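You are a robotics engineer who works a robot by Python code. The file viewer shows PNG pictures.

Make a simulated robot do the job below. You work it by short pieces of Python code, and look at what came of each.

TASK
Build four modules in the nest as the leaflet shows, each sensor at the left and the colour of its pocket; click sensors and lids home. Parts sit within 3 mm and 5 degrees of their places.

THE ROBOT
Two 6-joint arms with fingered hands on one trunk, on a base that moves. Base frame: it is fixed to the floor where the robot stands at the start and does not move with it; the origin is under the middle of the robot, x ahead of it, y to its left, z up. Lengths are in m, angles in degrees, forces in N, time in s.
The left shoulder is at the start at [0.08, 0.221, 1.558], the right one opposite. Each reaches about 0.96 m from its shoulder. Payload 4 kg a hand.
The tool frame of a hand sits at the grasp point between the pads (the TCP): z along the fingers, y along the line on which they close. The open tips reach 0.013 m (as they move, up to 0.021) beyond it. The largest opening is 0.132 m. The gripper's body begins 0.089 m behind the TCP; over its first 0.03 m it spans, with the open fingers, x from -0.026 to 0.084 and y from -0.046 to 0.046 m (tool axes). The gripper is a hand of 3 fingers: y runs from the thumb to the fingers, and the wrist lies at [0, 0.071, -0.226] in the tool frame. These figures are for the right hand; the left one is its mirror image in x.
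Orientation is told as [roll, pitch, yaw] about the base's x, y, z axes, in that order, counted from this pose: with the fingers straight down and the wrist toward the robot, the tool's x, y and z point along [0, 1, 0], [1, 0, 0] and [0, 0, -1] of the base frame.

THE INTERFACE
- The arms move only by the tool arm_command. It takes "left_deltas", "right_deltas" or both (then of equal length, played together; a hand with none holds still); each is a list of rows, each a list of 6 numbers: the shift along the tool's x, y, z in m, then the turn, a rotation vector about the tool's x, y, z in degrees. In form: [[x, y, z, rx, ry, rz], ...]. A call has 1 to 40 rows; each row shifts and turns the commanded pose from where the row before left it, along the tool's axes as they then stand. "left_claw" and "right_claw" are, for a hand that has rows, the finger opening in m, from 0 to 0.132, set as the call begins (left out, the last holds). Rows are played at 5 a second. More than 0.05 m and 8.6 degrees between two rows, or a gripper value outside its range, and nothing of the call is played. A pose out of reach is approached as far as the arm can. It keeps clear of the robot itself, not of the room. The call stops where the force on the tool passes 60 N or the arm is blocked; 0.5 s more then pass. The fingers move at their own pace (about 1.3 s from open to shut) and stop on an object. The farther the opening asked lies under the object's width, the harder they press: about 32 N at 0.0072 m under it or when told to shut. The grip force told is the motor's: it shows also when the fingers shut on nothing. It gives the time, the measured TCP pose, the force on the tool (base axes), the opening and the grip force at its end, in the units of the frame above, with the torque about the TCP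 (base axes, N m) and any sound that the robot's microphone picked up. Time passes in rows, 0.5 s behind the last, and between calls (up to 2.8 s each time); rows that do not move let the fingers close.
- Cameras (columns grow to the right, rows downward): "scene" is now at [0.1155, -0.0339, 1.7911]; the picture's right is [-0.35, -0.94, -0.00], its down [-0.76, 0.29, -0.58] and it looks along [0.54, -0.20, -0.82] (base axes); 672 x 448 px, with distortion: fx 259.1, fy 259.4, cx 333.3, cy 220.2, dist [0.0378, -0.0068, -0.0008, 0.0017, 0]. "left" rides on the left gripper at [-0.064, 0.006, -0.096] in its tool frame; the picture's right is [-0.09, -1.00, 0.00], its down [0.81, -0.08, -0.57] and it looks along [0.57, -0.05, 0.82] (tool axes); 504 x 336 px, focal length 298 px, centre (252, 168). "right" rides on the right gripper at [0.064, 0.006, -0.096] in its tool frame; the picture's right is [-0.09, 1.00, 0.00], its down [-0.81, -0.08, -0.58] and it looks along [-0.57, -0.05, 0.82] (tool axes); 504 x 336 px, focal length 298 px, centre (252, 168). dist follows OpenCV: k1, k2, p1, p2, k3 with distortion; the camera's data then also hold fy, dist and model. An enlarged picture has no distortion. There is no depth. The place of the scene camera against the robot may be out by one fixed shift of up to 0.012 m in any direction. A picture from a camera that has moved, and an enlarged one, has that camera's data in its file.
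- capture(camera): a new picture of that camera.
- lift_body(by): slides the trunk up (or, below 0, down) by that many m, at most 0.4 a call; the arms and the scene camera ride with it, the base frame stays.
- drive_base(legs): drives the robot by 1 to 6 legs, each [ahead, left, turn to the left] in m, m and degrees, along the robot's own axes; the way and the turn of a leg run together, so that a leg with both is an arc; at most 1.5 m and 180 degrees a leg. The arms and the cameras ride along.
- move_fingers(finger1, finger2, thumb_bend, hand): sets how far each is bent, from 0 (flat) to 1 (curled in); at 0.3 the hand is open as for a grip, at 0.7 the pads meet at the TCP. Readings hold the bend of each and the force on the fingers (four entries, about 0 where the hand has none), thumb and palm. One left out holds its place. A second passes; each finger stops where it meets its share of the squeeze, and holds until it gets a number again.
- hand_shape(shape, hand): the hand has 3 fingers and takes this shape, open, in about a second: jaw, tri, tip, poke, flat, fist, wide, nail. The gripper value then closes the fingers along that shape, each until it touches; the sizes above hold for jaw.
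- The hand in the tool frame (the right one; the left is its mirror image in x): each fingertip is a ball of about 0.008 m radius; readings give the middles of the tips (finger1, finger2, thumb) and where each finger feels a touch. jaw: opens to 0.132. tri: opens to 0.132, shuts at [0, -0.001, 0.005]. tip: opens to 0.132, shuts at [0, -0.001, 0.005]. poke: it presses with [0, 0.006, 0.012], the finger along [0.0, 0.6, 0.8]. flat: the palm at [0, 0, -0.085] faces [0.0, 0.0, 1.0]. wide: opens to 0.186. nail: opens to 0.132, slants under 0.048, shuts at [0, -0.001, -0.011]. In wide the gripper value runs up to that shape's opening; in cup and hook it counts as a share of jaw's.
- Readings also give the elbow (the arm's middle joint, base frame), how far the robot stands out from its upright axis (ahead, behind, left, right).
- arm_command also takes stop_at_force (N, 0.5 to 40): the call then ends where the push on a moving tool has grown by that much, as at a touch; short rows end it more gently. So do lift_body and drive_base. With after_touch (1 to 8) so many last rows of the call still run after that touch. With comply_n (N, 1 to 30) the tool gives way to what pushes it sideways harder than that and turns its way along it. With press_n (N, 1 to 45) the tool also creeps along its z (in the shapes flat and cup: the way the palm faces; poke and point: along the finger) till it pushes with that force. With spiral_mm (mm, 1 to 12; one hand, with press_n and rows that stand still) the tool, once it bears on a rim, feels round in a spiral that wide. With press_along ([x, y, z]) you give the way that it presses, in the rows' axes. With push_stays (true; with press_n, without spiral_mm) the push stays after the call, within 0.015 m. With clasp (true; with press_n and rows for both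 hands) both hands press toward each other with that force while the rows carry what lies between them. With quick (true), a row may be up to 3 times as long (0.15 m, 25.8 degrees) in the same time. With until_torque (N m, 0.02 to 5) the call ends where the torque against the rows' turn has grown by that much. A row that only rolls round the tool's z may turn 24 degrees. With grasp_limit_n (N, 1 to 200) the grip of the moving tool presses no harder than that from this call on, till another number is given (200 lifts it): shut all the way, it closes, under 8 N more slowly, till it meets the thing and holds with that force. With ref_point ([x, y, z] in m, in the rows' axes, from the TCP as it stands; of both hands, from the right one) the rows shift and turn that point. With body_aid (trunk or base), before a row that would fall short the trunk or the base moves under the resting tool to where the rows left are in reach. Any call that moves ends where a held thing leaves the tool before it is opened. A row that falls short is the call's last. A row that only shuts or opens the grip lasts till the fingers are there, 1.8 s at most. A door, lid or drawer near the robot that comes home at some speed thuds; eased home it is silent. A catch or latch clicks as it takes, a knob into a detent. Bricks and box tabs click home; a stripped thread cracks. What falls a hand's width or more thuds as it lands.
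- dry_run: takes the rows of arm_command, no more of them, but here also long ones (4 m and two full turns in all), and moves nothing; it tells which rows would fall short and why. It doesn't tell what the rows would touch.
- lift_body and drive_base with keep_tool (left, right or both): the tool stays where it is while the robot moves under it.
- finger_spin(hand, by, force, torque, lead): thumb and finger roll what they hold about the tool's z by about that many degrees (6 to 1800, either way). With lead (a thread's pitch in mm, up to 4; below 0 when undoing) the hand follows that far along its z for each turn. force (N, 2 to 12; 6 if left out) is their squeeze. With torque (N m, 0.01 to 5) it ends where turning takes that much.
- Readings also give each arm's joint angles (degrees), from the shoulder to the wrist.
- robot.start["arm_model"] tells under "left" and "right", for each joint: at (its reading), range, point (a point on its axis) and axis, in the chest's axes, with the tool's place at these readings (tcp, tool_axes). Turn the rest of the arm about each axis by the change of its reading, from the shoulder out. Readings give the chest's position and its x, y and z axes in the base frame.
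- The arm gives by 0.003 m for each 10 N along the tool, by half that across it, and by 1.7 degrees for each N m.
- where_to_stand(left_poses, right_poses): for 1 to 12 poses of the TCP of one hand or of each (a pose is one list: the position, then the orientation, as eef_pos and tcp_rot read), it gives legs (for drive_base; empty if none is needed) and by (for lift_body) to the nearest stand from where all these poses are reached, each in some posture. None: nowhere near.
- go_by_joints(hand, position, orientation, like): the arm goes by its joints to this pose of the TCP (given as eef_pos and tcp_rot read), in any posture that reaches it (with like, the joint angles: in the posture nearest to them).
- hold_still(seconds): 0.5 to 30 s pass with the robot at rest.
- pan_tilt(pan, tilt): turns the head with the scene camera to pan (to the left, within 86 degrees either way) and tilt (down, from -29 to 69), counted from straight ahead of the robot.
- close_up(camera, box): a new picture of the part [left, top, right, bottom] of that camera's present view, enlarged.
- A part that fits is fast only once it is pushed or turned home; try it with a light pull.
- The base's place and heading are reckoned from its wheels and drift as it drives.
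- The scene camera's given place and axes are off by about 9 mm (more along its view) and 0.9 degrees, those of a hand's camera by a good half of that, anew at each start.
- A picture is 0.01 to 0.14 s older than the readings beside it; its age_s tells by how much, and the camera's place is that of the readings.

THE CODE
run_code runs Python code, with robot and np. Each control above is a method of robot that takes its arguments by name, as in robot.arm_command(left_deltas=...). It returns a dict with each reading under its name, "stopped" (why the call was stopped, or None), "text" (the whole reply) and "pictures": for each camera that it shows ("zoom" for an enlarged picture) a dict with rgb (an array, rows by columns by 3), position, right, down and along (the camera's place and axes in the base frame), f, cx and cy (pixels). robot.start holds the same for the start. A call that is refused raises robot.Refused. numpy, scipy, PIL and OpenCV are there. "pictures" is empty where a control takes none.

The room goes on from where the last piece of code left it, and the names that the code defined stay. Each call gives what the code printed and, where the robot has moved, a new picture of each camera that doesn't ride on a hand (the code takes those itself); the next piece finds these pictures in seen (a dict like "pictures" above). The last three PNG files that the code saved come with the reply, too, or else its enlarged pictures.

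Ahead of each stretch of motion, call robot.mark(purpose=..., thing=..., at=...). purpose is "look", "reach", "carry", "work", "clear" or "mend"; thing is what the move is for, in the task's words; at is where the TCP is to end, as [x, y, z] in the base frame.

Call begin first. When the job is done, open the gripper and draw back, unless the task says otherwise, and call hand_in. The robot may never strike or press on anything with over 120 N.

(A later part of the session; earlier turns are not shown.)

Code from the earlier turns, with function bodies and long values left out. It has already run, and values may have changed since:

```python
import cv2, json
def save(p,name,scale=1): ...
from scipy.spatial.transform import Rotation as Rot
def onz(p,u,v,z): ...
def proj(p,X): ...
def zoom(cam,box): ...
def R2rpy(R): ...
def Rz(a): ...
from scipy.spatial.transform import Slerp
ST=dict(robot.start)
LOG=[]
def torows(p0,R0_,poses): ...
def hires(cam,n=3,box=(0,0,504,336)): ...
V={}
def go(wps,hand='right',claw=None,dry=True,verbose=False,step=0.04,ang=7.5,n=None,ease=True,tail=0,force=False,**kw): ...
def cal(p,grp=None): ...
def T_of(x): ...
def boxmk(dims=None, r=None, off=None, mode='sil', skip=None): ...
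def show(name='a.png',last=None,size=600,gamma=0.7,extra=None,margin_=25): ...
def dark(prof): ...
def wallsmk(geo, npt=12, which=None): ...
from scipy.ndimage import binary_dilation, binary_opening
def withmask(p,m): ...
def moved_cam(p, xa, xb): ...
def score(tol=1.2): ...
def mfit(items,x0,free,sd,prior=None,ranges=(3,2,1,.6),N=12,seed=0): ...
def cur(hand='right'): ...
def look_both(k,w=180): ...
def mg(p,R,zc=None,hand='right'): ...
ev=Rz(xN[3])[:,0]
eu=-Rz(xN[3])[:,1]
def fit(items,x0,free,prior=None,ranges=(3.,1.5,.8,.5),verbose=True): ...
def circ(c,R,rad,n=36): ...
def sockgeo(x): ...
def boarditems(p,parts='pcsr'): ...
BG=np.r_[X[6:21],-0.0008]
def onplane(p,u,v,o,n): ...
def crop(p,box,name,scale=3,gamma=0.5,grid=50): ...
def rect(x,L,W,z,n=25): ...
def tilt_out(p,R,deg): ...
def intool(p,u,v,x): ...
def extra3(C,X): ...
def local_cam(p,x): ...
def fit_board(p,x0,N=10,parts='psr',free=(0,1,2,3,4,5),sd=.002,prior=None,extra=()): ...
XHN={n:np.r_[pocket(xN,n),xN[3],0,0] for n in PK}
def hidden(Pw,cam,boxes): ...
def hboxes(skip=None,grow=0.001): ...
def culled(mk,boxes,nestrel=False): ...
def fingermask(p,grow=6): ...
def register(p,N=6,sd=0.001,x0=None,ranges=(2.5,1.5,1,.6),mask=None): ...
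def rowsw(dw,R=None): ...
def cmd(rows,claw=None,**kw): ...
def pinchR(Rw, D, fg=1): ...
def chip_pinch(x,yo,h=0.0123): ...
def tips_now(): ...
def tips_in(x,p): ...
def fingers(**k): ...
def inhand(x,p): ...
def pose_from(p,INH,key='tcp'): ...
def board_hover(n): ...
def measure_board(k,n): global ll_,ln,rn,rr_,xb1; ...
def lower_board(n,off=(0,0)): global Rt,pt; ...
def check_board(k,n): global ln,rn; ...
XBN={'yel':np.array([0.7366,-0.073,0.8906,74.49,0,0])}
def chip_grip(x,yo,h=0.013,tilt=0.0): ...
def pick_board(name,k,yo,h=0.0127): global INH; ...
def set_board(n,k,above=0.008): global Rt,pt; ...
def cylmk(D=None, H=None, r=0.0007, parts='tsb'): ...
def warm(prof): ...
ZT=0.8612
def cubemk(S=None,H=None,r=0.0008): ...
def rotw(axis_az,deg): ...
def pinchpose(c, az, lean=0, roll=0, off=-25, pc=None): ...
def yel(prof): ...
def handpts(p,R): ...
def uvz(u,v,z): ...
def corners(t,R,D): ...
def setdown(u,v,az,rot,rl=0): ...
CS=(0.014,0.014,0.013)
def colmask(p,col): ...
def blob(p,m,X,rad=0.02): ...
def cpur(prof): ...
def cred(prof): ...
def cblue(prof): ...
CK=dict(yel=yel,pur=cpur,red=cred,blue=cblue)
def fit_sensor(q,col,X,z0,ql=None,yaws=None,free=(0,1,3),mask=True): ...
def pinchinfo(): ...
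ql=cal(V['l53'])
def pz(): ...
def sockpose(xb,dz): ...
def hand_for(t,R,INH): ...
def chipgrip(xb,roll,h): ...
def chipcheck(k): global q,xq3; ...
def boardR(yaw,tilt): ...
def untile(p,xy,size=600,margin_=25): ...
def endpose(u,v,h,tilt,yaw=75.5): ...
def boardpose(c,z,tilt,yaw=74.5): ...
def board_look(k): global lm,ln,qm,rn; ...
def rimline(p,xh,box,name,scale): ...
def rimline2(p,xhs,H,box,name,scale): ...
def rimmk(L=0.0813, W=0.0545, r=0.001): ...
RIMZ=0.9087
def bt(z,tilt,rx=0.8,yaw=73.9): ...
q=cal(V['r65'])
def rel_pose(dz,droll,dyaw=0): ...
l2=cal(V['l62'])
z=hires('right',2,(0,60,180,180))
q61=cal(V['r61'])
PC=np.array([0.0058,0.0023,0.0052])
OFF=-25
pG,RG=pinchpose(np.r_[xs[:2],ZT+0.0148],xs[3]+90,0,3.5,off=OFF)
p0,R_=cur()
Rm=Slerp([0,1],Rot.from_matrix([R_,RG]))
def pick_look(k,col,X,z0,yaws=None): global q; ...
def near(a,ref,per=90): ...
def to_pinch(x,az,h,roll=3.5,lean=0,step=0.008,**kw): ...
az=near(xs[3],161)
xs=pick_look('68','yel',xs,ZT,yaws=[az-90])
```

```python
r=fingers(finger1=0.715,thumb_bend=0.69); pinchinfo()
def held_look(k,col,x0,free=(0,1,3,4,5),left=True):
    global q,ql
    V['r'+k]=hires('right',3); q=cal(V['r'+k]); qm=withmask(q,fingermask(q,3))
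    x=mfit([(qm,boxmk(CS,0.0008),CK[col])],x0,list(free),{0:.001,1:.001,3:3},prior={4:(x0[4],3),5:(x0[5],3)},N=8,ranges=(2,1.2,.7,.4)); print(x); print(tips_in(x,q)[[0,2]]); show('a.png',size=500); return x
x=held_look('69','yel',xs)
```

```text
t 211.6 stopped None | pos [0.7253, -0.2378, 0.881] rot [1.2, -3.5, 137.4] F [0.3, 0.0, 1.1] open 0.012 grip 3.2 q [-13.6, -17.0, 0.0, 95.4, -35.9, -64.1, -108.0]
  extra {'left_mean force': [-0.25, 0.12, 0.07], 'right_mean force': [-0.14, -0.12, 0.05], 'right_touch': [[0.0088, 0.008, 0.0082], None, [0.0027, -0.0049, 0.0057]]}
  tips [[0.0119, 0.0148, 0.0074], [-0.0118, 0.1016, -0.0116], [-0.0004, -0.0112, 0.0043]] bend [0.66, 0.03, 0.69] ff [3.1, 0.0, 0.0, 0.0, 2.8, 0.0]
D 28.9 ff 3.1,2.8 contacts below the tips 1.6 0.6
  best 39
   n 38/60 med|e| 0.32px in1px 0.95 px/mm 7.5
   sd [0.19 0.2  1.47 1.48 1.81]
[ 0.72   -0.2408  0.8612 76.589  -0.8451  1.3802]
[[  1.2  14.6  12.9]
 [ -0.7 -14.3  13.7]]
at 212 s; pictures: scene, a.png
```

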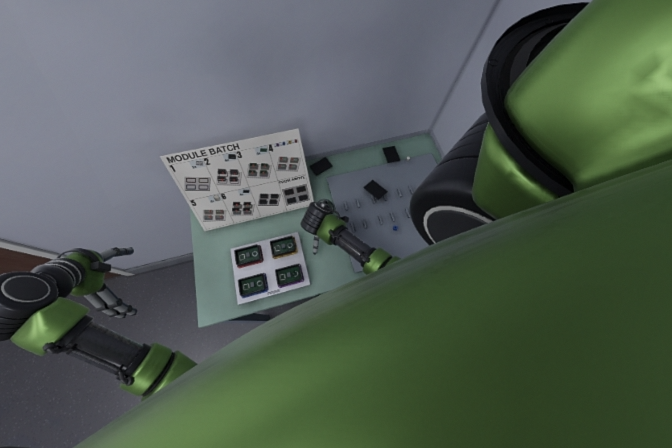

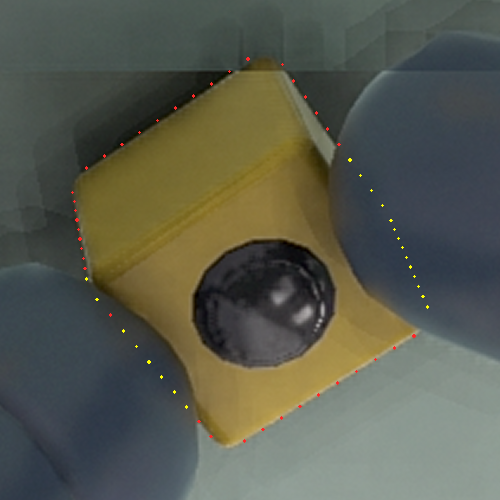

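```python
INH=inhand(x,q); BG[6]=0.0228
def carry_to(t,R,zc=0.948,step=0.02,via=(),**kw):
    pt,Rt=hand_for(t,R,INH); p0,R_=cur(); d=pt[:2]-p0[:2]; L=np.linalg.norm(d); d/=L; Rm=Slerp([0,1],Rot.from_matrix([R_,Rt]))
    w=[(p0+[0,0,0.012],R_)]+(list(via) if via else [(np.r_[p0[:2]+d*0.045,zc-0.006],Rm(0.3).as_matrix())])+[(np.r_[pt[:2]-d*0.04,zc],Rt),(np.r_[pt[:2]-d*0.003,zc-0.009],Rt),(pt,Rt)]
    print('target',pt,R2rpy(Rt).round(1),mg(pt,Rt)); return go(w,step=step,ang=5,**kw)
ts,Rs=sockpose(XBN['yel'],0.0042+0.007)
robot.mark(purpose='carry',thing='yellow sensor',at=[float(a) for a in hand_for(ts-[0,0,.007],Rs,INH)[0]])
r=carry_to(ts,Rs); pinchinfo()
rr_,ll_=look_both('70',108); crop(V['r70'],(500,150,1100,650),'a.png',scale=1.8,gamma=0.7,grid=50); save(V['l70'],'b.png',1)
```

```text
target [ 0.748  -0.0481  0.9197] [  0.4  -4.9 134.6] 28(j5,el86)
right rows 15 ik (np.float64(25.5), 5, 12) [-40.  -0.   0.  86. -35. -87. -89.]
t 215.3 stopped None | pos [0.7486, -0.0467, 0.9174] rot [0.8, -4.8, 134.5] F [-0.5, 0.5, 1.0] open 0.012 grip 3.0 q [-40.2, 0.0, 0.0, 86.2, -35.2, -87.5, -88.2]
  extra {'right_touch': [[0.0094, 0.0098, 0.0078], None, [0.003, -0.0043, 0.0046]], "right joints allow a turn about the tool's z of": [50.0, -70.0]}
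  err mm [ 0.7  1.  -1.4] deg [-0.2   0.35 -0.1 ]
D 27.0 ff 2.4,2.9 contacts below the tips 2.4 0.2
at 215 s; pictures: scene, a.png, b.png
```

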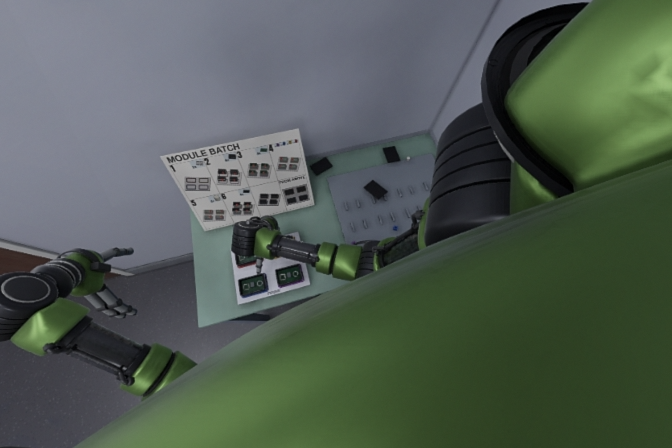

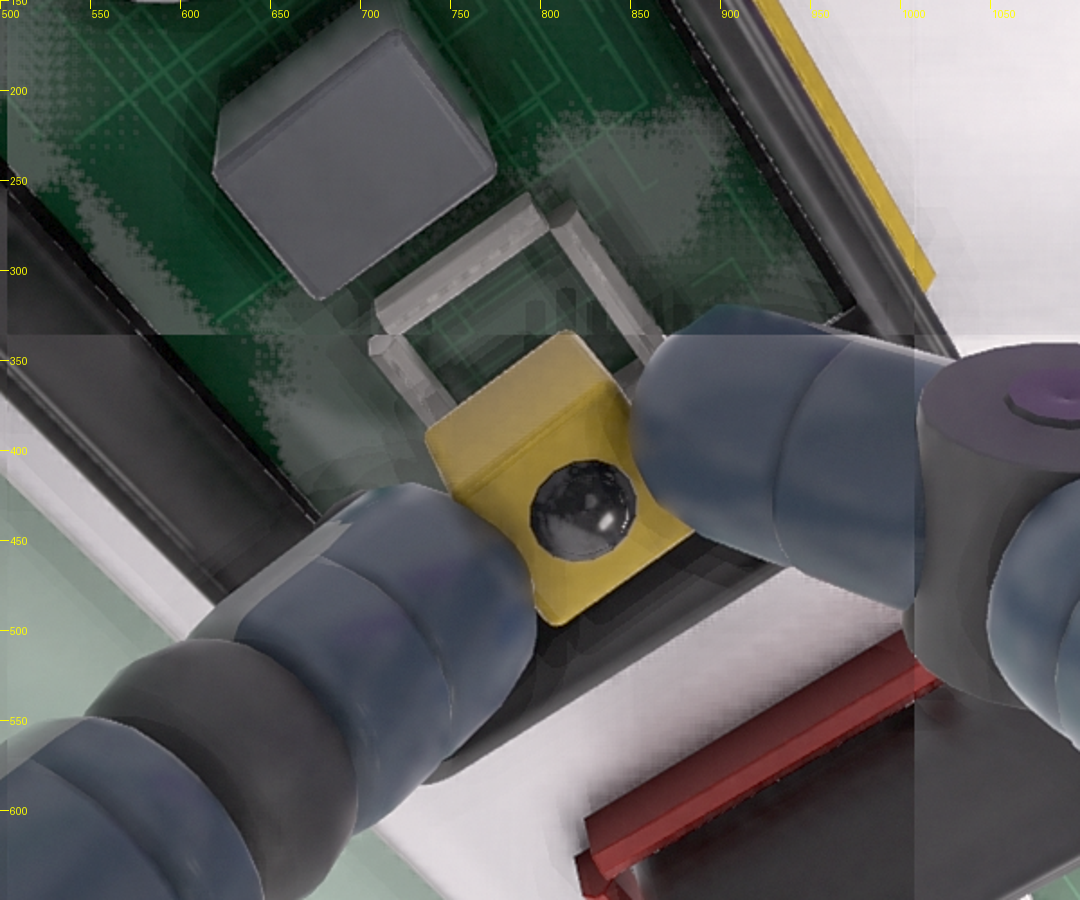

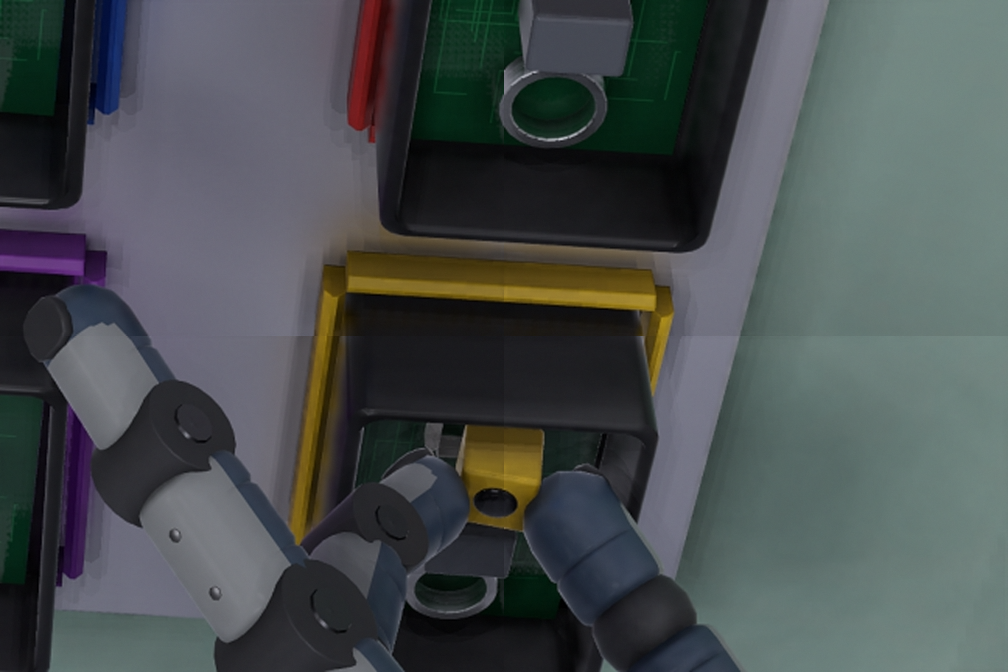

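```python
ZB=0.8895
def sockmk(): return wallsmk(sockgeo,9)
def pmask(p,col,g=4):
    m=fingermask(p,g)
    if col in CK: m=m|binary_dilation(binary_opening(colmask(p,col),iterations=2),iterations=g)
    return m
def polymask(p,P,g=4):
    m=np.zeros(p['rgb'].shape[:2],np.uint8); cv2.fillConvexPoly(m,cv2.convexHull(proj(p,P).astype(np.int32)),1); return binary_dilation(m>0,iterations=g)
def chipmask(p,xb,g=3): t,R=T_of(xb); return polymask(p,corners(t+R[:,0]*BG[15],R,BG[3:6]),g)
def wallmask(p,n):
    # everything outside the housing's mouth
    t,R=T_of(XHN[n]); P=np.r_[t[:2],RIMZ]+np.array([[a*.0375,b*.0242,0] for a in(-1,1) for b in(-1,1)])@R.T; return ~polymask(p,P,1)
def insert_look(col,n,rr_,ll_,xb0=None):
    global qb,lb,qc,lc
    xb0=np.r_[XBN[n][:2],ZB,XBN[n][3],0,0] if xb0 is None else xb0
    qb=withmask(rr_,pmask(rr_,col)); 
    xb=mfit(boarditems(qb,'scr'),xb0,[0,1,3],{0:.001,1:.001,3:1},N=6,ranges=(2.5,1.2,.8,.5))
    xk=fit(boarditems(qb,'s'),xb,[0,1,3],prior={3:(xb[3],0.7)},ranges=(1,.6,.4)); L1=fit.last
    print('board',xb,'socket alone',np.round((xk[:3]-xb[:3])@Rz(xb[3])*1000,2),round(xk[3]-xb[3],2))
    lb=withmask(ll_,pmask(ll_,col)|chipmask(ll_,xb)|wallmask(ll_,n))
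    xl=mfit(boarditems(lb,'rs'),xb,[0,1],{0:.001,1:.001},N=6,ranges=(2.5,1.2,.8,.5)); L2=fit.last; print('left sees it at',np.round((xl[:3]-xb[:3])@Rz(xb[3])*1000,2))
    l2=moved_cam(ll_,xl,xb); qc=withmask(rr_,fingermask(rr_,3)); lc=withmask(l2,fingermask(l2,3)|(wallmask(ll_,n)&(np.arange(ll_['rgb'].shape[0])[:,None]<proj(ll_,np.r_[xb[:2],RIMZ])[0,1])))
    x0=pose_from(rr_,INH)
    xc=mfit([(qc,boxmk(CS,0.0008),CK[col]),(lc,boxmk(CS,0.0008),CK[col])],x0,[0,1,2,3,4,5],{0:.001,1:.001,2:.001,3:2},prior={4:(x0[4],3),5:(x0[5],3),2:(x0[2],.002)},N=8,ranges=(2,1.2,.7,.4))
    show('a.png',last=L1+L2+fit.last,size=400)
    ts,Rs=sockpose(xk,0); f=lambda x:(np.round((x[:3]-ts)@Rs*1000,2),np.round(np.r_[x[3]-xk[3],x[4:6]],1))
    print('expected',f(x0),'seen',f(xc)); return xk,xc
xk,xc=insert_look('yel','yel',rr_,ll_)
```

```text
best 58
   n 29/56 med|e| 1.57px in1px 0.31 px/mm 6.9
   n 36/42 med|e| 0.91px in1px 0.56 px/mm 7.9
   n 39/48 med|e| 1.04px in1px 0.49 px/mm 8.6
   sd [0.08 0.09 0.23]
   n 29/56 med|e| 0.25px in1px 0.79 px/mm 6.9
   sd [0.25 0.12 0.59]
board [ 0.7347 -0.0733  0.8895 73.5083  0.      0.    ] socket alone [-0.89 -0.08  0.  ] 0.09
  best 32
   n 28/48 med|e| 0.31px in1px 0.89 px/mm 5.2
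   n 4/56 med|e| 0.68px in1px 1.00 px/mm 5.4
   sd [0.13 0.21]
left sees it at [-2.67 -0.24  0.  ]
  best 46
   n 20/60 med|e| 0.38px in1px 0.85 px/mm 7.6
   n 30/60 med|e| 0.22px in1px 0.83 px/mm 5.6
   sd [0.12 0.23 0.12 1.08 1.71 1.91]
expected (array([ 2.88, -1.19,  9.88]), array([-0. ,  0.3,  0.3])) seen (array([ 2.87, -2.18, 11.73]), array([ 3.9, -1.2,  0.2]))
at 215 s; pictures: a.png
```

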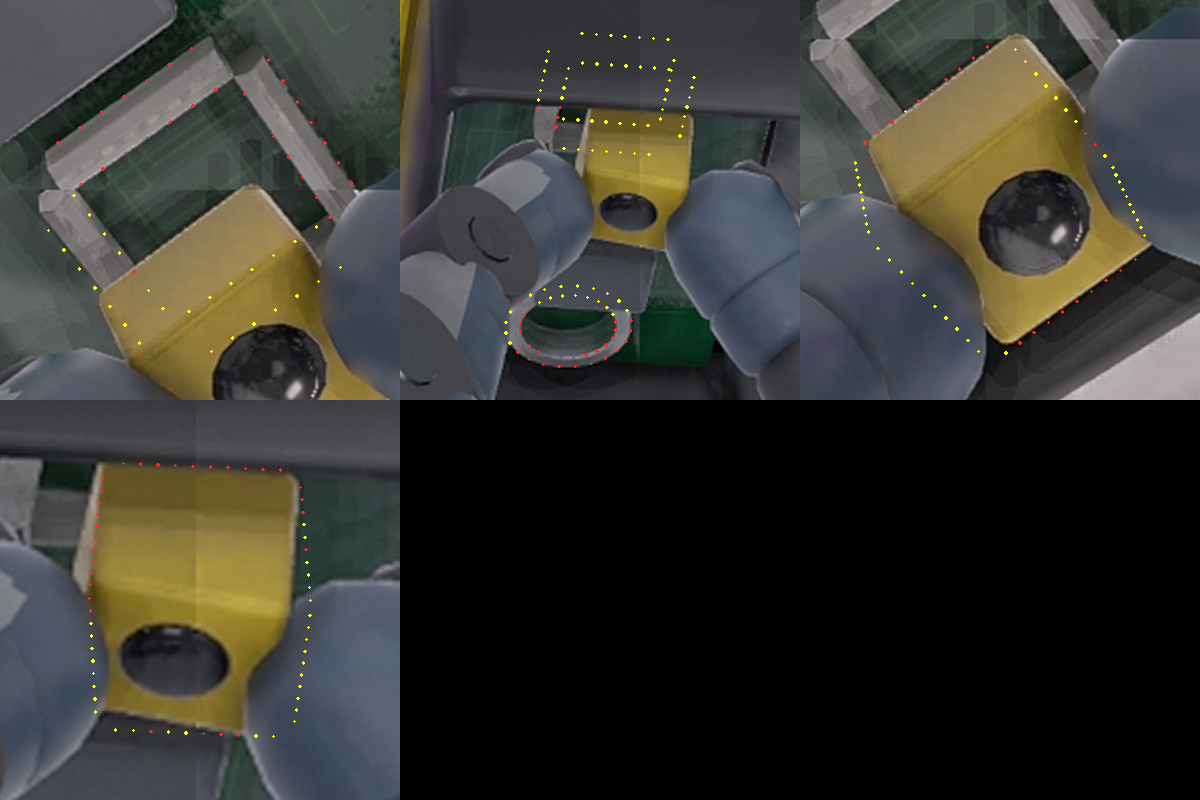

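```python
def satk(f,t=22): return lambda prof: 60*np.tanh(f(prof)/t)
CK2={k:satk(f) for k,f in CK.items()}
LENS=[0.0038,0.0131]
def lensmk(free=False):
    def mk(x,cam):
        def fn(x):
            t,R=T_of(x); r_,h=(x[6],x[7]) if free else LENS; return circ(t+R[:,2]*h,R,r_,28)
        return fn
    return mk
def sensitems(p,col,mk=None): return [(p,boxmk(CS,0.0008),CK2[col]),(p,lensmk(),dark)]
for k,x0 in (('r68',np.r_[0.7189,-0.2403,ZT,72,0,0]),('r49',np.r_[0.7345,-0.2428,ZT,53.5,0,0])):
    a=cal(V[k]); x=fit([(a,boxmk(CS,0.0008),CK2['yel']),(a,lensmk(True),dark)],np.r_[x0,LENS],[0,1,2,3,6,7],ranges=(1.5,1,.6,.4)); print(k,x)
L=fit.last
a=cal(V['l48']); x=fit([(a,boxmk(CS,0.0008),CK2['yel']),(a,lensmk(True),dark)],np.r_[0.7336,-0.2421,ZT,53.5,0,0,LENS],[0,1,3,6,7],ranges=(1.5,1,.6,.4)); print(x); show('a.png',last=L+fit.last,size=500)
```

```text
   n 60/60 med|e| 0.28px in1px 1.00 px/mm 7.6
   n 28/28 med|e| 0.08px in1px 1.00 px/mm 8.0
   sd [0.21 0.3  0.65 0.83 0.08 0.25]
r68 [ 0.7184 -0.2411  0.8629 71.7051  0.      0.      0.0038  0.0129]
   n 60/60 med|e| 0.21px in1px 1.00 px/mm 7.5
   n 28/28 med|e| 0.09px in1px 0.96 px/mm 7.9
   sd [0.28 0.16 0.64 0.86 0.08 0.28]
r49 [ 0.7331 -0.2436  0.8648 53.0412  0.      0.      0.0038  0.0128]
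   n 58/60 med|e| 0.90px in1px 0.53 px/mm 3.9
   n 28/28 med|e| 0.21px in1px 1.00 px/mm 4.0
   sd [0.11 0.26 2.54 0.14 0.22]
[ 0.7335 -0.2421  0.8612 49.0142  0.      0.      0.0038  0.0129]
at 215 s; pictures: a.png
```

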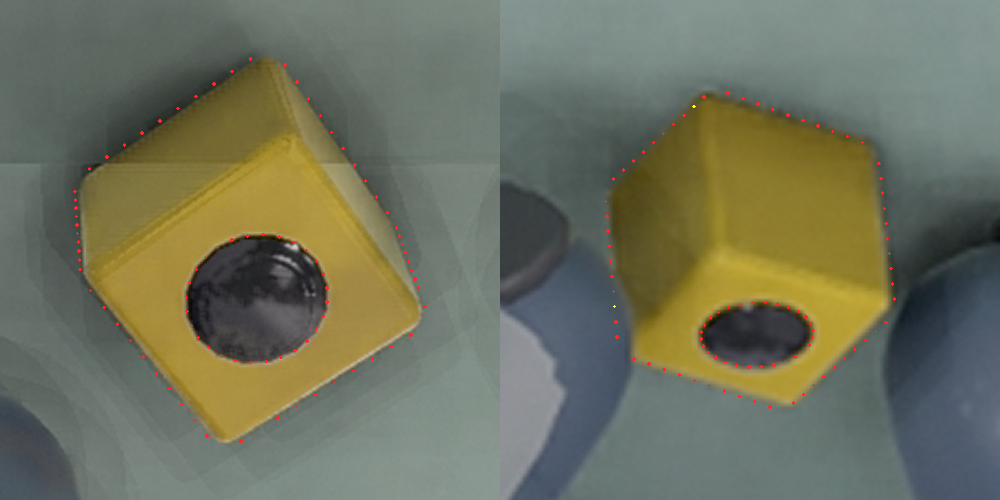

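```python
LENS=[0.00383,0.0130]; CK2={k:satk(f,50) for k,f in CK.items()}
def insert_look(col,n,rr_,ll_,xb0=None):
    global qb,lb,qc,lc,l2
    xb0=np.r_[XBN[n][:2],ZB,XBN[n][3],0,0] if xb0 is None else xb0
    qb=withmask(rr_,pmask(rr_,col)); 
    xb=mfit(boarditems(qb,'scr'),xb0,[0,1,2,3],{0:.001,1:.001,2:.001,3:1},prior={2:(ZB,.002)},N=6,ranges=(2.5,1.2,.8,.5))
    xk=fit(boarditems(qb,'s'),xb,[0,1,3],prior={3:(xb[3],0.7)},ranges=(1,.6,.4)); L1=fit.last
    print('board',xb,'socket alone',np.round((xk[:3]-xb[:3])@Rz(xb[3])*1000,2),round(xk[3]-xb[3],2))
    lb=withmask(ll_,pmask(ll_,col)|chipmask(ll_,xb)|wallmask(ll_,n))
    xl=mfit(boarditems(lb,'r'),xb,[0,1],{0:.001,1:.001},N=6,ranges=(2.5,1.2,.8,.5)); L2=fit.last; print('left sees it at',np.round((xl[:3]-xb[:3])@Rz(xb[3])*1000,2))
    l2=moved_cam(ll_,xl,xb); qc=withmask(rr_,fingermask(rr_,2)); lc=withmask(l2,fingermask(l2,2))
    x0=pose_from(rr_,INH); pr={4:(x0[4],3),5:(x0[5],3)}
    x1=mfit([(qc,boxmk(CS,0.0008),CK2[col]),(qc,lensmk(),dark)],x0,[0,1,3,4,5],{0:.0007,1:.0007,3:2},prior=pr,N=5,ranges=(1.5,1,.6,.4))
    xc=mfit([(qc,boxmk(CS,0.0008),CK2[col]),(qc,lensmk(),dark),(l2,lensmk(),dark)],x1,[0,1,2,3,4,5],{2:.001},prior={**pr,2:(x0[2],.003)},N=5,ranges=(1.5,1,.6,.4))
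    show('a.png',last=L1+L2+fit.last,size=400)
    ts,Rs=sockpose(xk,0); f=lambda x:(np.round((x[:3]-ts)@Rs*1000,2),np.round(np.r_[x[3]-xk[3],x[4:6]],1))
    print('expected',f(x0),'right only',f(x1),'both',f(xc)); return xk,xc
xk,xc=insert_look('yel','yel',rr_,ll_)
```

```text
best 52
   n 29/56 med|e| 0.86px in1px 0.59 px/mm 6.8
   n 34/42 med|e| 1.29px in1px 0.29 px/mm 7.8
   n 43/48 med|e| 0.39px in1px 0.95 px/mm 8.4
   sd [0.12 0.1  0.56 0.19]
   n 38/56 med|e| 0.44px in1px 0.84 px/mm 6.8
   sd [0.24 0.12 0.57]
board [ 0.735  -0.0731  0.888  73.681   0.      0.    ] socket alone [-0.6   0.02  0.  ] -0.0
  best 8
   n 8/48 med|e| 0.11px in1px 1.00 px/mm 5.2
   sd [0.4  0.29]
left sees it at [1.39 0.82 0.  ]
  best 46
   n 30/60 med|e| 0.70px in1px 0.67 px/mm 7.5
   n 24/28 med|e| 0.40px in1px 0.83 px/mm 7.8
   sd [0.18 0.19 1.72 1.04 1.2 ]
  best 54
   n 33/60 med|e| 0.80px in1px 0.61 px/mm 7.6
   n 28/28 med|e| 0.33px in1px 0.93 px/mm 8.0
   n 10/28 med|e| 0.74px in1px 0.60 px/mm 5.7
   sd [0.23 0.2  0.17 1.81 1.1  0.99]
expected (array([ 2.32, -1.13, 11.39]), array([-0.1,  0.3,  0.3])) right only (array([ 2.94, -1.07, 11.39]), array([ 1.5, -3.7,  0.7])) both (array([ 2.18, -0.77, 13.27]), array([ 2.7, -4.4, -0.8]))
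at 215 s; pictures: a.png
```

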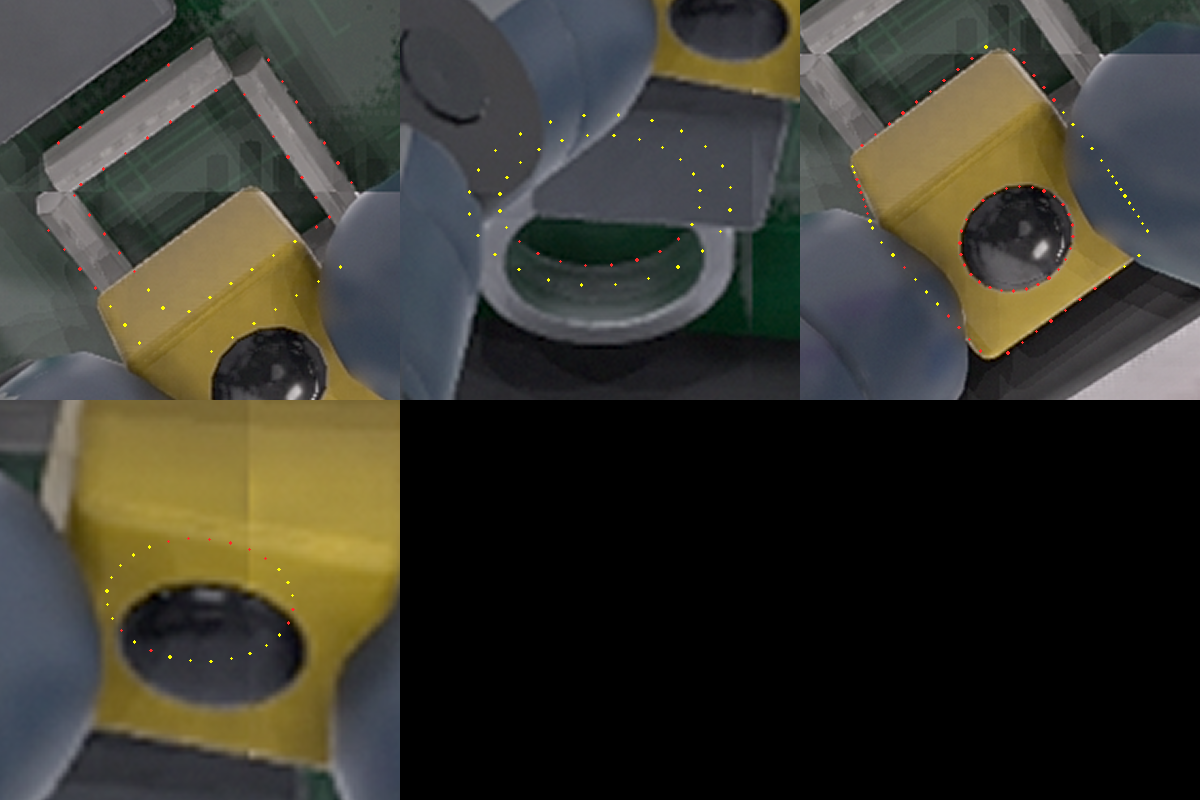

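```python
BG[6]=0.0224
def gridfit(items,x0,free,dirs,steps,ranges=(1.2,.8,.5),prior=None):
    best=None
    for d in steps:
        x=np.array(x0,float); x[:3]+=np.array(d)@np.array(dirs)
        x=fit(items,x,free,prior=prior,ranges=ranges,verbose=False); s=score()
        if best is None or s>best[0]: best=(s,x)
    return fit(items,best[1],free,prior=prior,ranges=ranges[-2:])
def insert_look(col,n,rr_,ll_,xb0=None,zsd=.001):
    global qb,lb,qc,lc,l2
    xb0=np.r_[XBN[n][:2],ZB,XBN[n][3],0,0] if xb0 is None else xb0
    qb=withmask(rr_,pmask(rr_,col)); 
    xb=mfit(boarditems(qb,'scr'),xb0,[0,1,2,3],{0:.001,1:.001,2:.001,3:1},prior={2:(ZB,zsd)},N=6,ranges=(2.5,1.2,.8,.5))
    xk=fit(boarditems(qb,'s'),xb,[0,1,3],prior={3:(xb[3],0.7)},ranges=(1,.6,.4)); L1=fit.last
    print('board',xb,'socket alone',np.round((xk[:3]-xb[:3])@Rz(xb[3])*1000,2),round(xk[3]-xb[3],2))
    lb=withmask(ll_,pmask(ll_,col))
    xl=gridfit(boarditems(lb,'r'),xb,[0,1],[ev,eu],[(a/1000,b/1000) for a in range(-6,3,1) for b in (-2,-.5,1)]); L2=fit.last; print('left sees it at',np.round((xl[:3]-xb[:3])@Rz(xb[3])*1000,2))
    l2=moved_cam(ll_,xl,xb); qc=withmask(rr_,fingermask(rr_,2))
    x0=pose_from(rr_,INH); pr={4:(x0[4],3),5:(x0[5],3)}
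    x1=mfit([(qc,boxmk(CS,0.0008),CK2[col]),(qc,lensmk(),dark)],x0,[0,1,3,4,5],{0:.0007,1:.0007,3:2},prior=pr,N=5,ranges=(1.5,1,.6,.4)); L3=fit.last
    xll=gridfit([(l2,lensmk(),dark)],x1,[0,1],[ev,eu],[(a/1000,b/1000) for a in range(-5,6,1) for b in (-1,0,1)]); L4=fit.last
    c1=x1[:3]+T_of(x1)[1][:,2]*LENS[1]; c2=xll[:3]+T_of(xll)[1][:,2]*LENS[1]; nrm=lambda v:v/np.linalg.norm(v)
    d1=nrm(c1-rr_['position']); d2=nrm(c2-l2['position']); s=np.linalg.lstsq(np.c_[d1,-d2],c2-c1,rcond=None)[0]; miss=c1+d1*s[0]-c2-d2*s[1]
    xc=x1.copy(); xc[:3]+=d1*s[0]
    show('a.png',last=L1+L2+L3+L4,size=400)
    ts,Rs=sockpose(xk,0); f=lambda x:(np.round((x[:3]-ts)@Rs*1000,2),np.round(np.r_[x[3]-xk[3],x[4:6]],1))
    print('expected',f(x0),'right only',f(x1),'both',f(xc),'miss',np.round(miss@Rs*1000,2)); return xk,xc,x1
xk,xc,x1=insert_look('yel','yel',rr_,ll_)
```

```text
best 78
   n 36/56 med|e| 0.95px in1px 0.58 px/mm 6.8
   n 36/42 med|e| 1.10px in1px 0.42 px/mm 7.8
   n 41/48 med|e| 0.55px in1px 0.78 px/mm 8.5
   sd [0.11 0.11 0.48 0.2 ]
   n 38/56 med|e| 0.42px in1px 0.76 px/mm 6.8
   sd [0.24 0.12 0.58]
board [ 0.7349 -0.0732  0.8882 73.6633  0.      0.    ] socket alone [-0.2   0.01  0.  ] -0.01
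   n 28/48 med|e| 0.22px in1px 0.82 px/mm 5.2
   sd [0.14 0.2 ]
left sees it at [-4.52 -0.37  0.  ]
  best 46
   n 30/60 med|e| 0.70px in1px 0.67 px/mm 7.5
   n 24/28 med|e| 0.40px in1px 0.83 px/mm 7.8
   sd [0.18 0.19 1.72 1.04 1.2 ]
   n 28/28 med|e| 0.62px in1px 0.96 px/mm 5.6
   sd [0.16 0.2 ]
expected (array([ 2.41, -1.14, 11.17]), array([-0.1,  0.3,  0.3])) right only (array([ 3.02, -1.08, 11.17]), array([ 1.6, -3.7,  0.7])) both (array([ 3.01, -1.08, 11.18]), array([ 1.6, -3.7,  0.7])) miss [ 0.01 -0.2   0.04]
at 215 s; pictures: a.png
```

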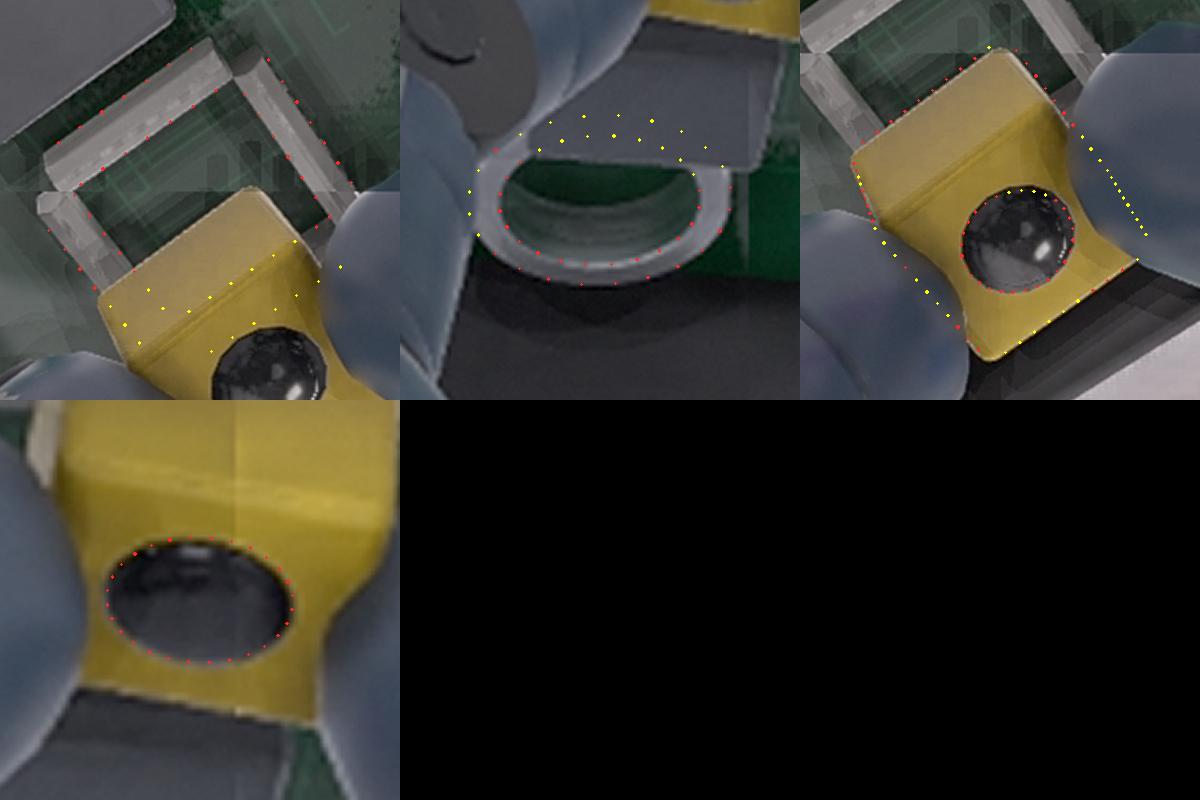

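```python
def step_to(xc,xk,h,rx=0,ry=0,off=(0,0),sockf=None,**kw):
    global INH
    INH=inhand(xc,rr_); ts,Rs=(sockf or sockpose)(xk,h); ts=ts+Rs@np.r_[off,0]; Rt=Rs@Rot.from_euler('xy',[rx,ry],degrees=True).as_matrix()
    pt,Rt=hand_for(ts,Rt,INH); p0,R_=cur(); mid=np.r_[pt[:2],max(pt[2],p0[2]*0.7+pt[2]*0.3)]
    return cmd(torows(p0,R_,[(mid,Rt),(pt,Rt)] if p0[2]-pt[2]>0.002 else [(pt,Rt)]),**kw)
r=step_to(xc,xk,0.0068,rx=-1.7,stop_at_force=2)
rr_,ll_=look_both('71',108); xk,xc,x1=insert_look('yel','yel',rr_,ll_); crop(V['r71'],(600,220,1000,560),'b.png',scale=2.5,gamma=0.7,grid=50)
```

```text
t 216.1 stopped None | pos [0.7482, -0.051, 0.9139] rot [1.1, -6.9, 132.7] F [0.0, 1.5, 0.1] open 0.012 grip 2.5 q [-38.7, 0.0, 0.0, 85.8, -33.3, -87.4, -88.0]
  extra {'right_touch': [[0.0093, 0.0089, 0.0081], None, [0.0034, -0.0037, 0.0063]], "right joints allow a turn about the tool's z of": [50.0, -70.0]}
  tips [[0.0119, 0.0144, 0.0057], [-0.0118, 0.1016, -0.0116], [-0.0005, -0.0095, 0.004]] ff [2.4, 0.0, 0.0, 0.0, 2.9, 0.0]
  best 84
   n 31/56 med|e| 0.65px in1px 0.61 px/mm 6.9
   n 33/42 med|e| 1.25px in1px 0.30 px/mm 7.9
   n 48/48 med|e| 0.41px in1px 0.88 px/mm 8.6
   sd [0.1  0.09 0.4  0.21]
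   n 30/56 med|e| 0.49px in1px 0.90 px/mm 6.9
   sd [0.23 0.13 0.62]
board [ 0.7361 -0.0734  0.8885 73.7372  0.      0.    ] socket alone [-0.16  0.01  0.  ] 0.01
   n 27/48 med|e| 0.20px in1px 0.96 px/mm 5.2
   sd [0.14 0.2 ]
left sees it at [-4.24  0.91  0.  ]
  best 47
   n 38/60 med|e| 0.78px in1px 0.55 px/mm 7.5
   n 28/28 med|e| 0.60px in1px 0.75 px/mm 7.8
   sd [0.19 0.18 1.49 0.95 1.09]
   n 28/28 med|e| 0.45px in1px 1.00 px/mm 5.6
   sd [0.15 0.19]
expected (array([ 0.23, -0.16,  7.48]), array([-0.2, -2.1,  0. ])) right only (array([ 0.26, -0.23,  7.48]), array([-1. , -3. , -0.4])) both (array([ 0.43, -0.28,  7.18]), array([-1. , -3. , -0.4])) miss [ 0.   -0.02  0.  ]
at 216 s; pictures: scene, a.png, b.png
```

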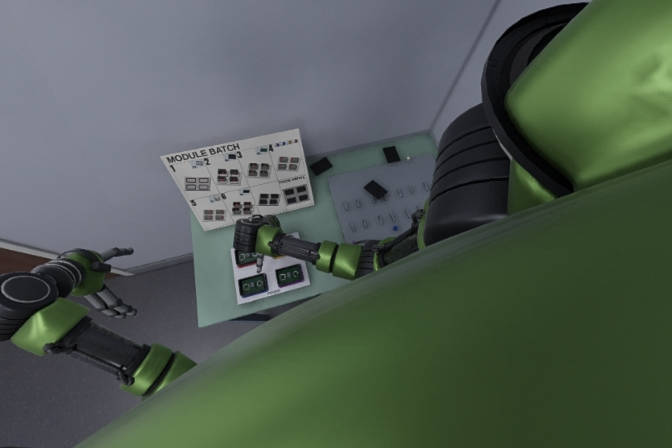

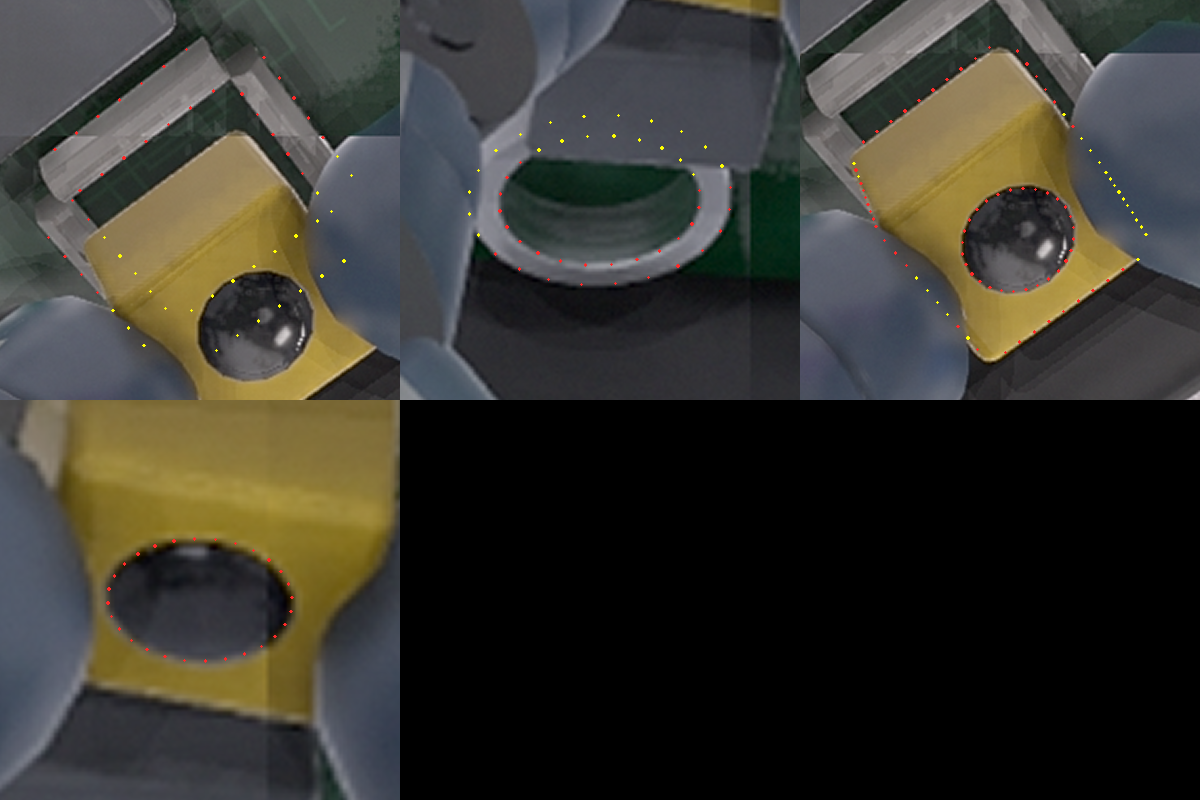

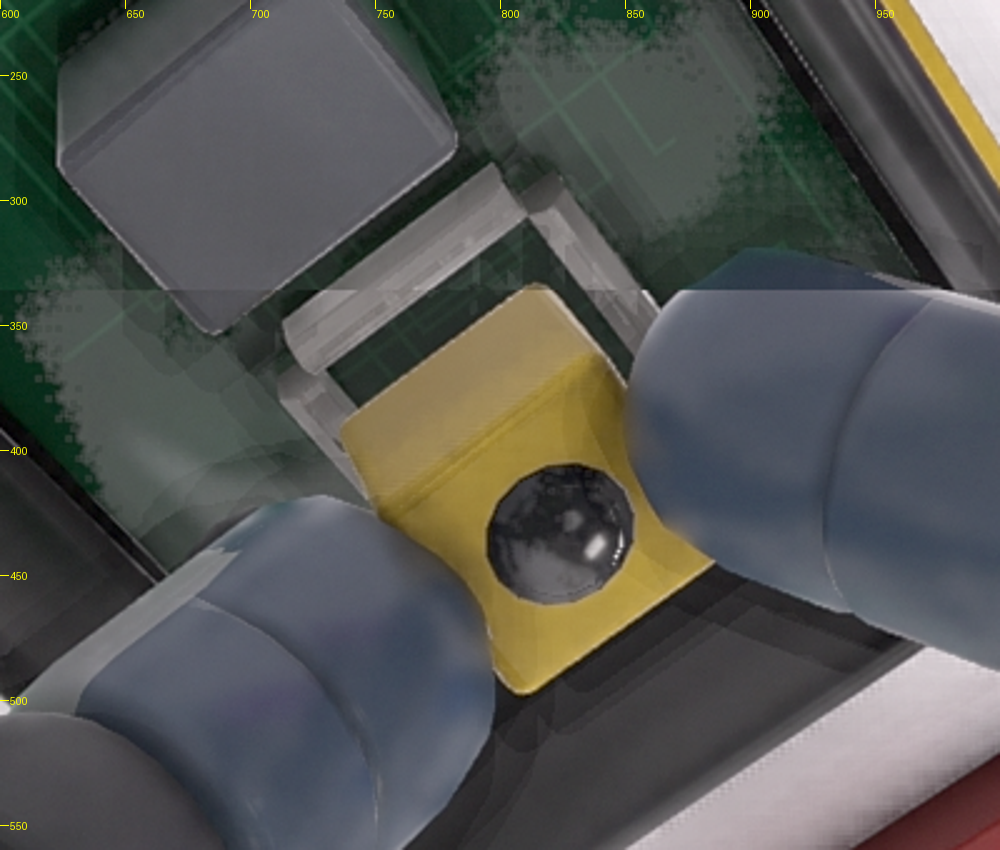

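```python
Rs=Rz(xk[3])
r=cmd(rowsw([Rs@[-0.00035,0.00025,-0.0015],[0,0,-0.0015],[0,0,-0.0012]]),stop_at_force=2.5)
rr_,ll_=look_both('72',108); xk,xc,x1=insert_look('yel','yel',rr_,ll_); crop(V['r72'],(600,220,1000,560),'b.png',scale=2.5,gamma=0.7,grid=50)
```

```text
t 217.7 stopped stopped in row 3 (right hand): the force on the tool changed by as much as was asked; the commanded pose now lies on the row's line, as far along as the tool got | pos [0.7463, -0.0517, 0.9122] rot [1.1, -6.8, 132.7] F [-2.1, 1.7, 3.1] open 0.0098 grip 2.6 q [-38.8, 0.1, 0.0, 85.2, -33.3, -87.0, -87.7]
  extra {'right_touch': [[0.0089, 0.0061, 0.0113], None, [-0.0022, -0.019, 0.0024]], "right joints allow a turn about the tool's z of": [50.0, -70.0], 'stopped in row 3 (right hand)': "the force on the tool changed by as much as was asked; the commanded pose now lies on the row's line, as far along as the tool got"}
  tips [[0.0119, 0.0111, 0.0052], [-0.0118, 0.1016, -0.0116], [0.0002, -0.011, 0.0055]] ff [1.0, 0.0, 0.0, 0.1, 4.1, 0.0]
  best 68
   n 21/56 med|e| 1.31px in1px 0.43 px/mm 7.0
   n 33/42 med|e| 1.37px in1px 0.30 px/mm 8.1
   n 47/48 med|e| 0.44px in1px 0.87 px/mm 8.8
   sd [0.13 0.1  0.39 0.31]
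   n 23/56 med|e| 0.56px in1px 0.74 px/mm 7.0
   sd [0.25 0.14 0.64]
board [ 0.736  -0.0745  0.8892 73.9795  0.      0.    ] socket alone [-0.17  0.32  0.  ] -0.02
   n 24/48 med|e| 0.30px in1px 0.79 px/mm 5.2
   sd [0.17 0.22]
left sees it at [-2.28 -1.26  0.  ]
  best 27
   n 21/60 med|e| 0.62px in1px 0.62 px/mm 7.5
   n 19/28 med|e| 0.78px in1px 0.68 px/mm 7.9
   sd [0.51 0.26 1.74 2.55 1.19]
   n 19/28 med|e| 0.71px in1px 0.63 px/mm 5.6
   sd [0.26 0.25]
expected (array([0.45, 1.76, 3.91]), array([-0.4, -2. ,  0. ])) right only (array([-1.76,  1.67,  3.91]), array([-1.7, -2.5,  1. ])) both (array([-0.48,  1.29,  1.63]), array([-1.7, -2.5,  1. ])) miss [ 0.01 -0.16  0.03]
at 218 s; pictures: scene, a.png, b.png
```

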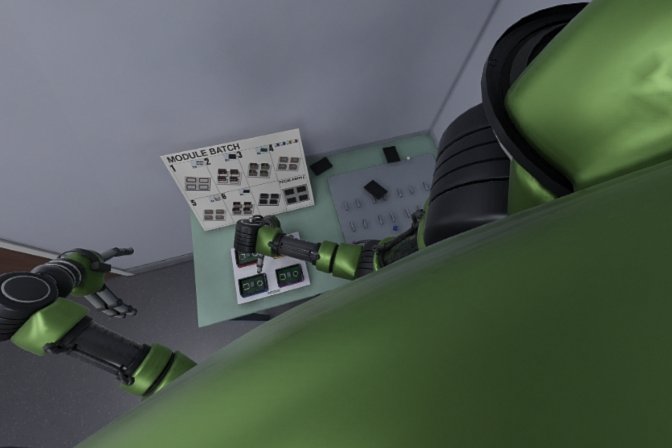

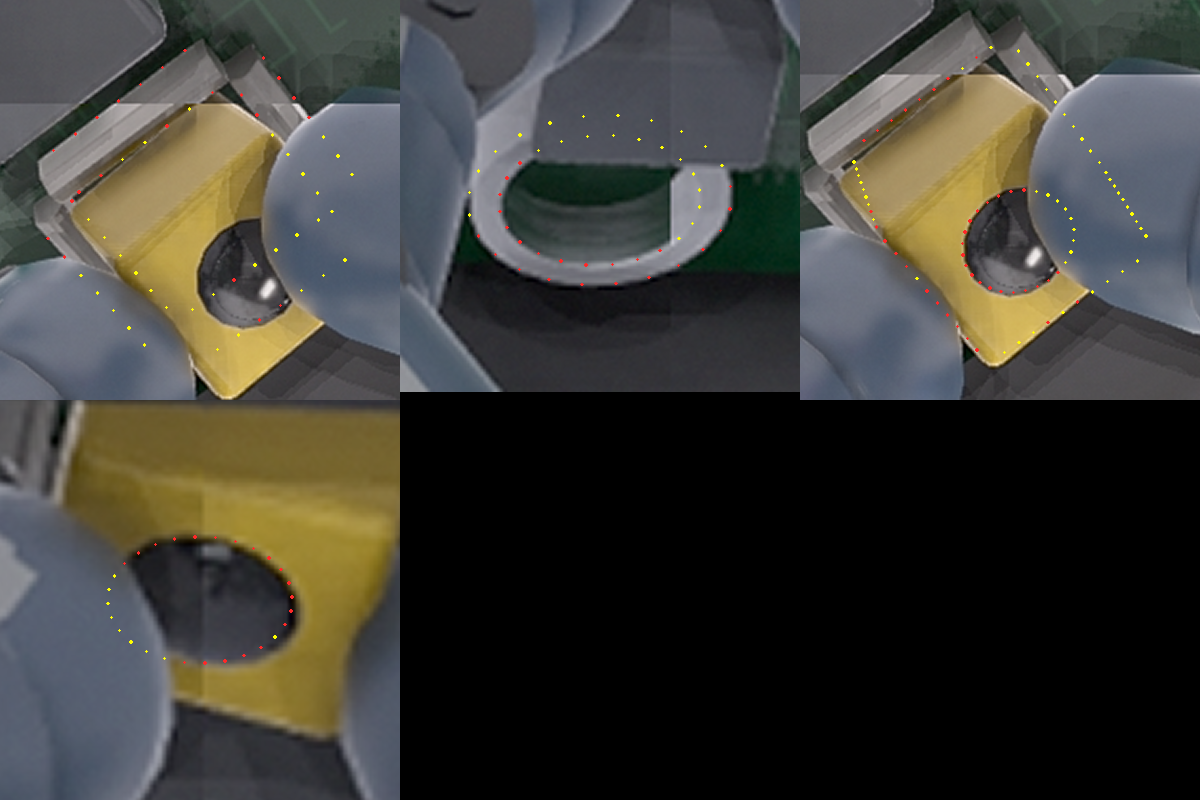

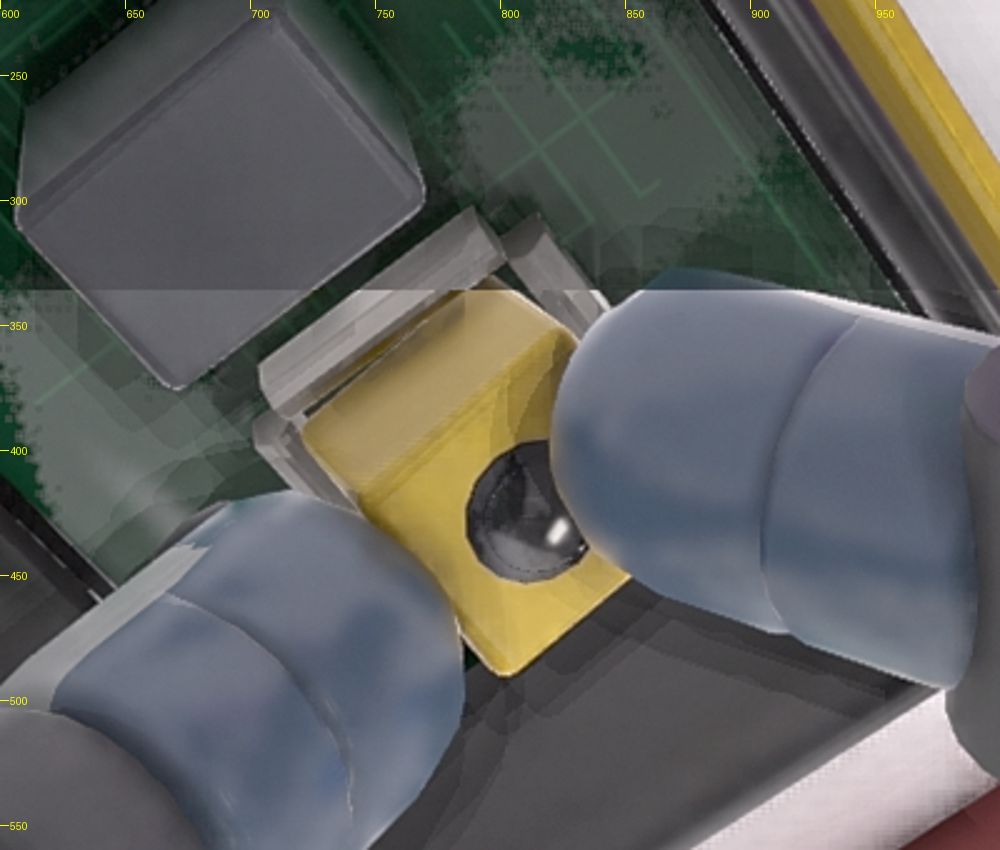

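```python
def seat_look(col,xk,rr_,l2,h0=0.0015,tilts=((0,0),(-10,0),(10,0),(0,10),(0,-10))):
    qc=withmask(rr_,fingermask(rr_,2)); lc=withmask(l2,fingermask(l2,2)); ts,Rs=sockpose(xk,0); best=None
    its=[(qc,boxmk(CS,0.0008),CK2[col]),(qc,lensmk(),dark),(lc,lensmk(),dark),(lc,boxmk(CS,0.0008),CK2[col])]
    for rx,ry in tilts:
      for h in (0,h0,2*h0):
        x=fit(its,np.r_[ts+[0,0,h],xk[3],rx,ry],[0,1,2,3,4,5],prior={3:(xk[3],3)},ranges=(1.5,1,.6,.4),verbose=False); s=score()
        if best is None or s>best[0]: best=(s,x)
    x=fit(its,best[1],[0,1,2,3,4,5],prior={3:(xk[3],3)},ranges=(.6,.4)); print('in socket',np.round((x[:3]-ts)@Rs*1000,2),np.round(np.r_[x[3]-xk[3],x[4:6]],1)); show('a.png',size=500); return x
xq=seat_look('yel',xk,rr_,l2); ts,Rs=sockpose(xk,0)
print(np.round((corners(*T_of(xq),CS)-ts)@Rs*1000,1)); p_,R_=rr_['tcp']; print(np.round((p_+np.array(ST['right_fingertips'])@R_.T-ts)@Rs*1000,1)); print([np.round((p_+R_@np.array(t)-ts)@Rs*1000,1) for t in LOG[-1].get('right_touch',[]) if t]); save(V['l72'],'b.png')
```

```text
n 37/60 med|e| 0.50px in1px 0.76 px/mm 7.4
   n 20/28 med|e| 0.32px in1px 0.95 px/mm 7.7
   n 21/28 med|e| 0.22px in1px 1.00 px/mm 5.5
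   n 19/60 med|e| 1.14px in1px 0.47 px/mm 5.5
   sd [0.15 0.19 0.12 0.81 0.83 1.  ]
in socket [ 0.15 -1.41  1.93] [ -2.5 -13.7  -2.2]
[[-7.2 -7.9  3.3]
 [-7.5 -4.8 15.9]
 [-6.5  5.7  0. ]
 [-6.8  8.8 12.6]
 [ 6.8 -8.5  3.9]
 [ 6.4 -5.4 16.5]
 [ 7.5  5.1  0.5]
 [ 7.1  8.2 13.2]]
[[ -0.5  12.4  19.1]
 [ 65.5  75.2  46.1]
 [ -1.8 -12.4  16. ]]
[array([-0.2,  7.3, 12.4]), array([ -4. , -20.8,  18. ])]
at 218 s; pictures: a.png, b.png
```

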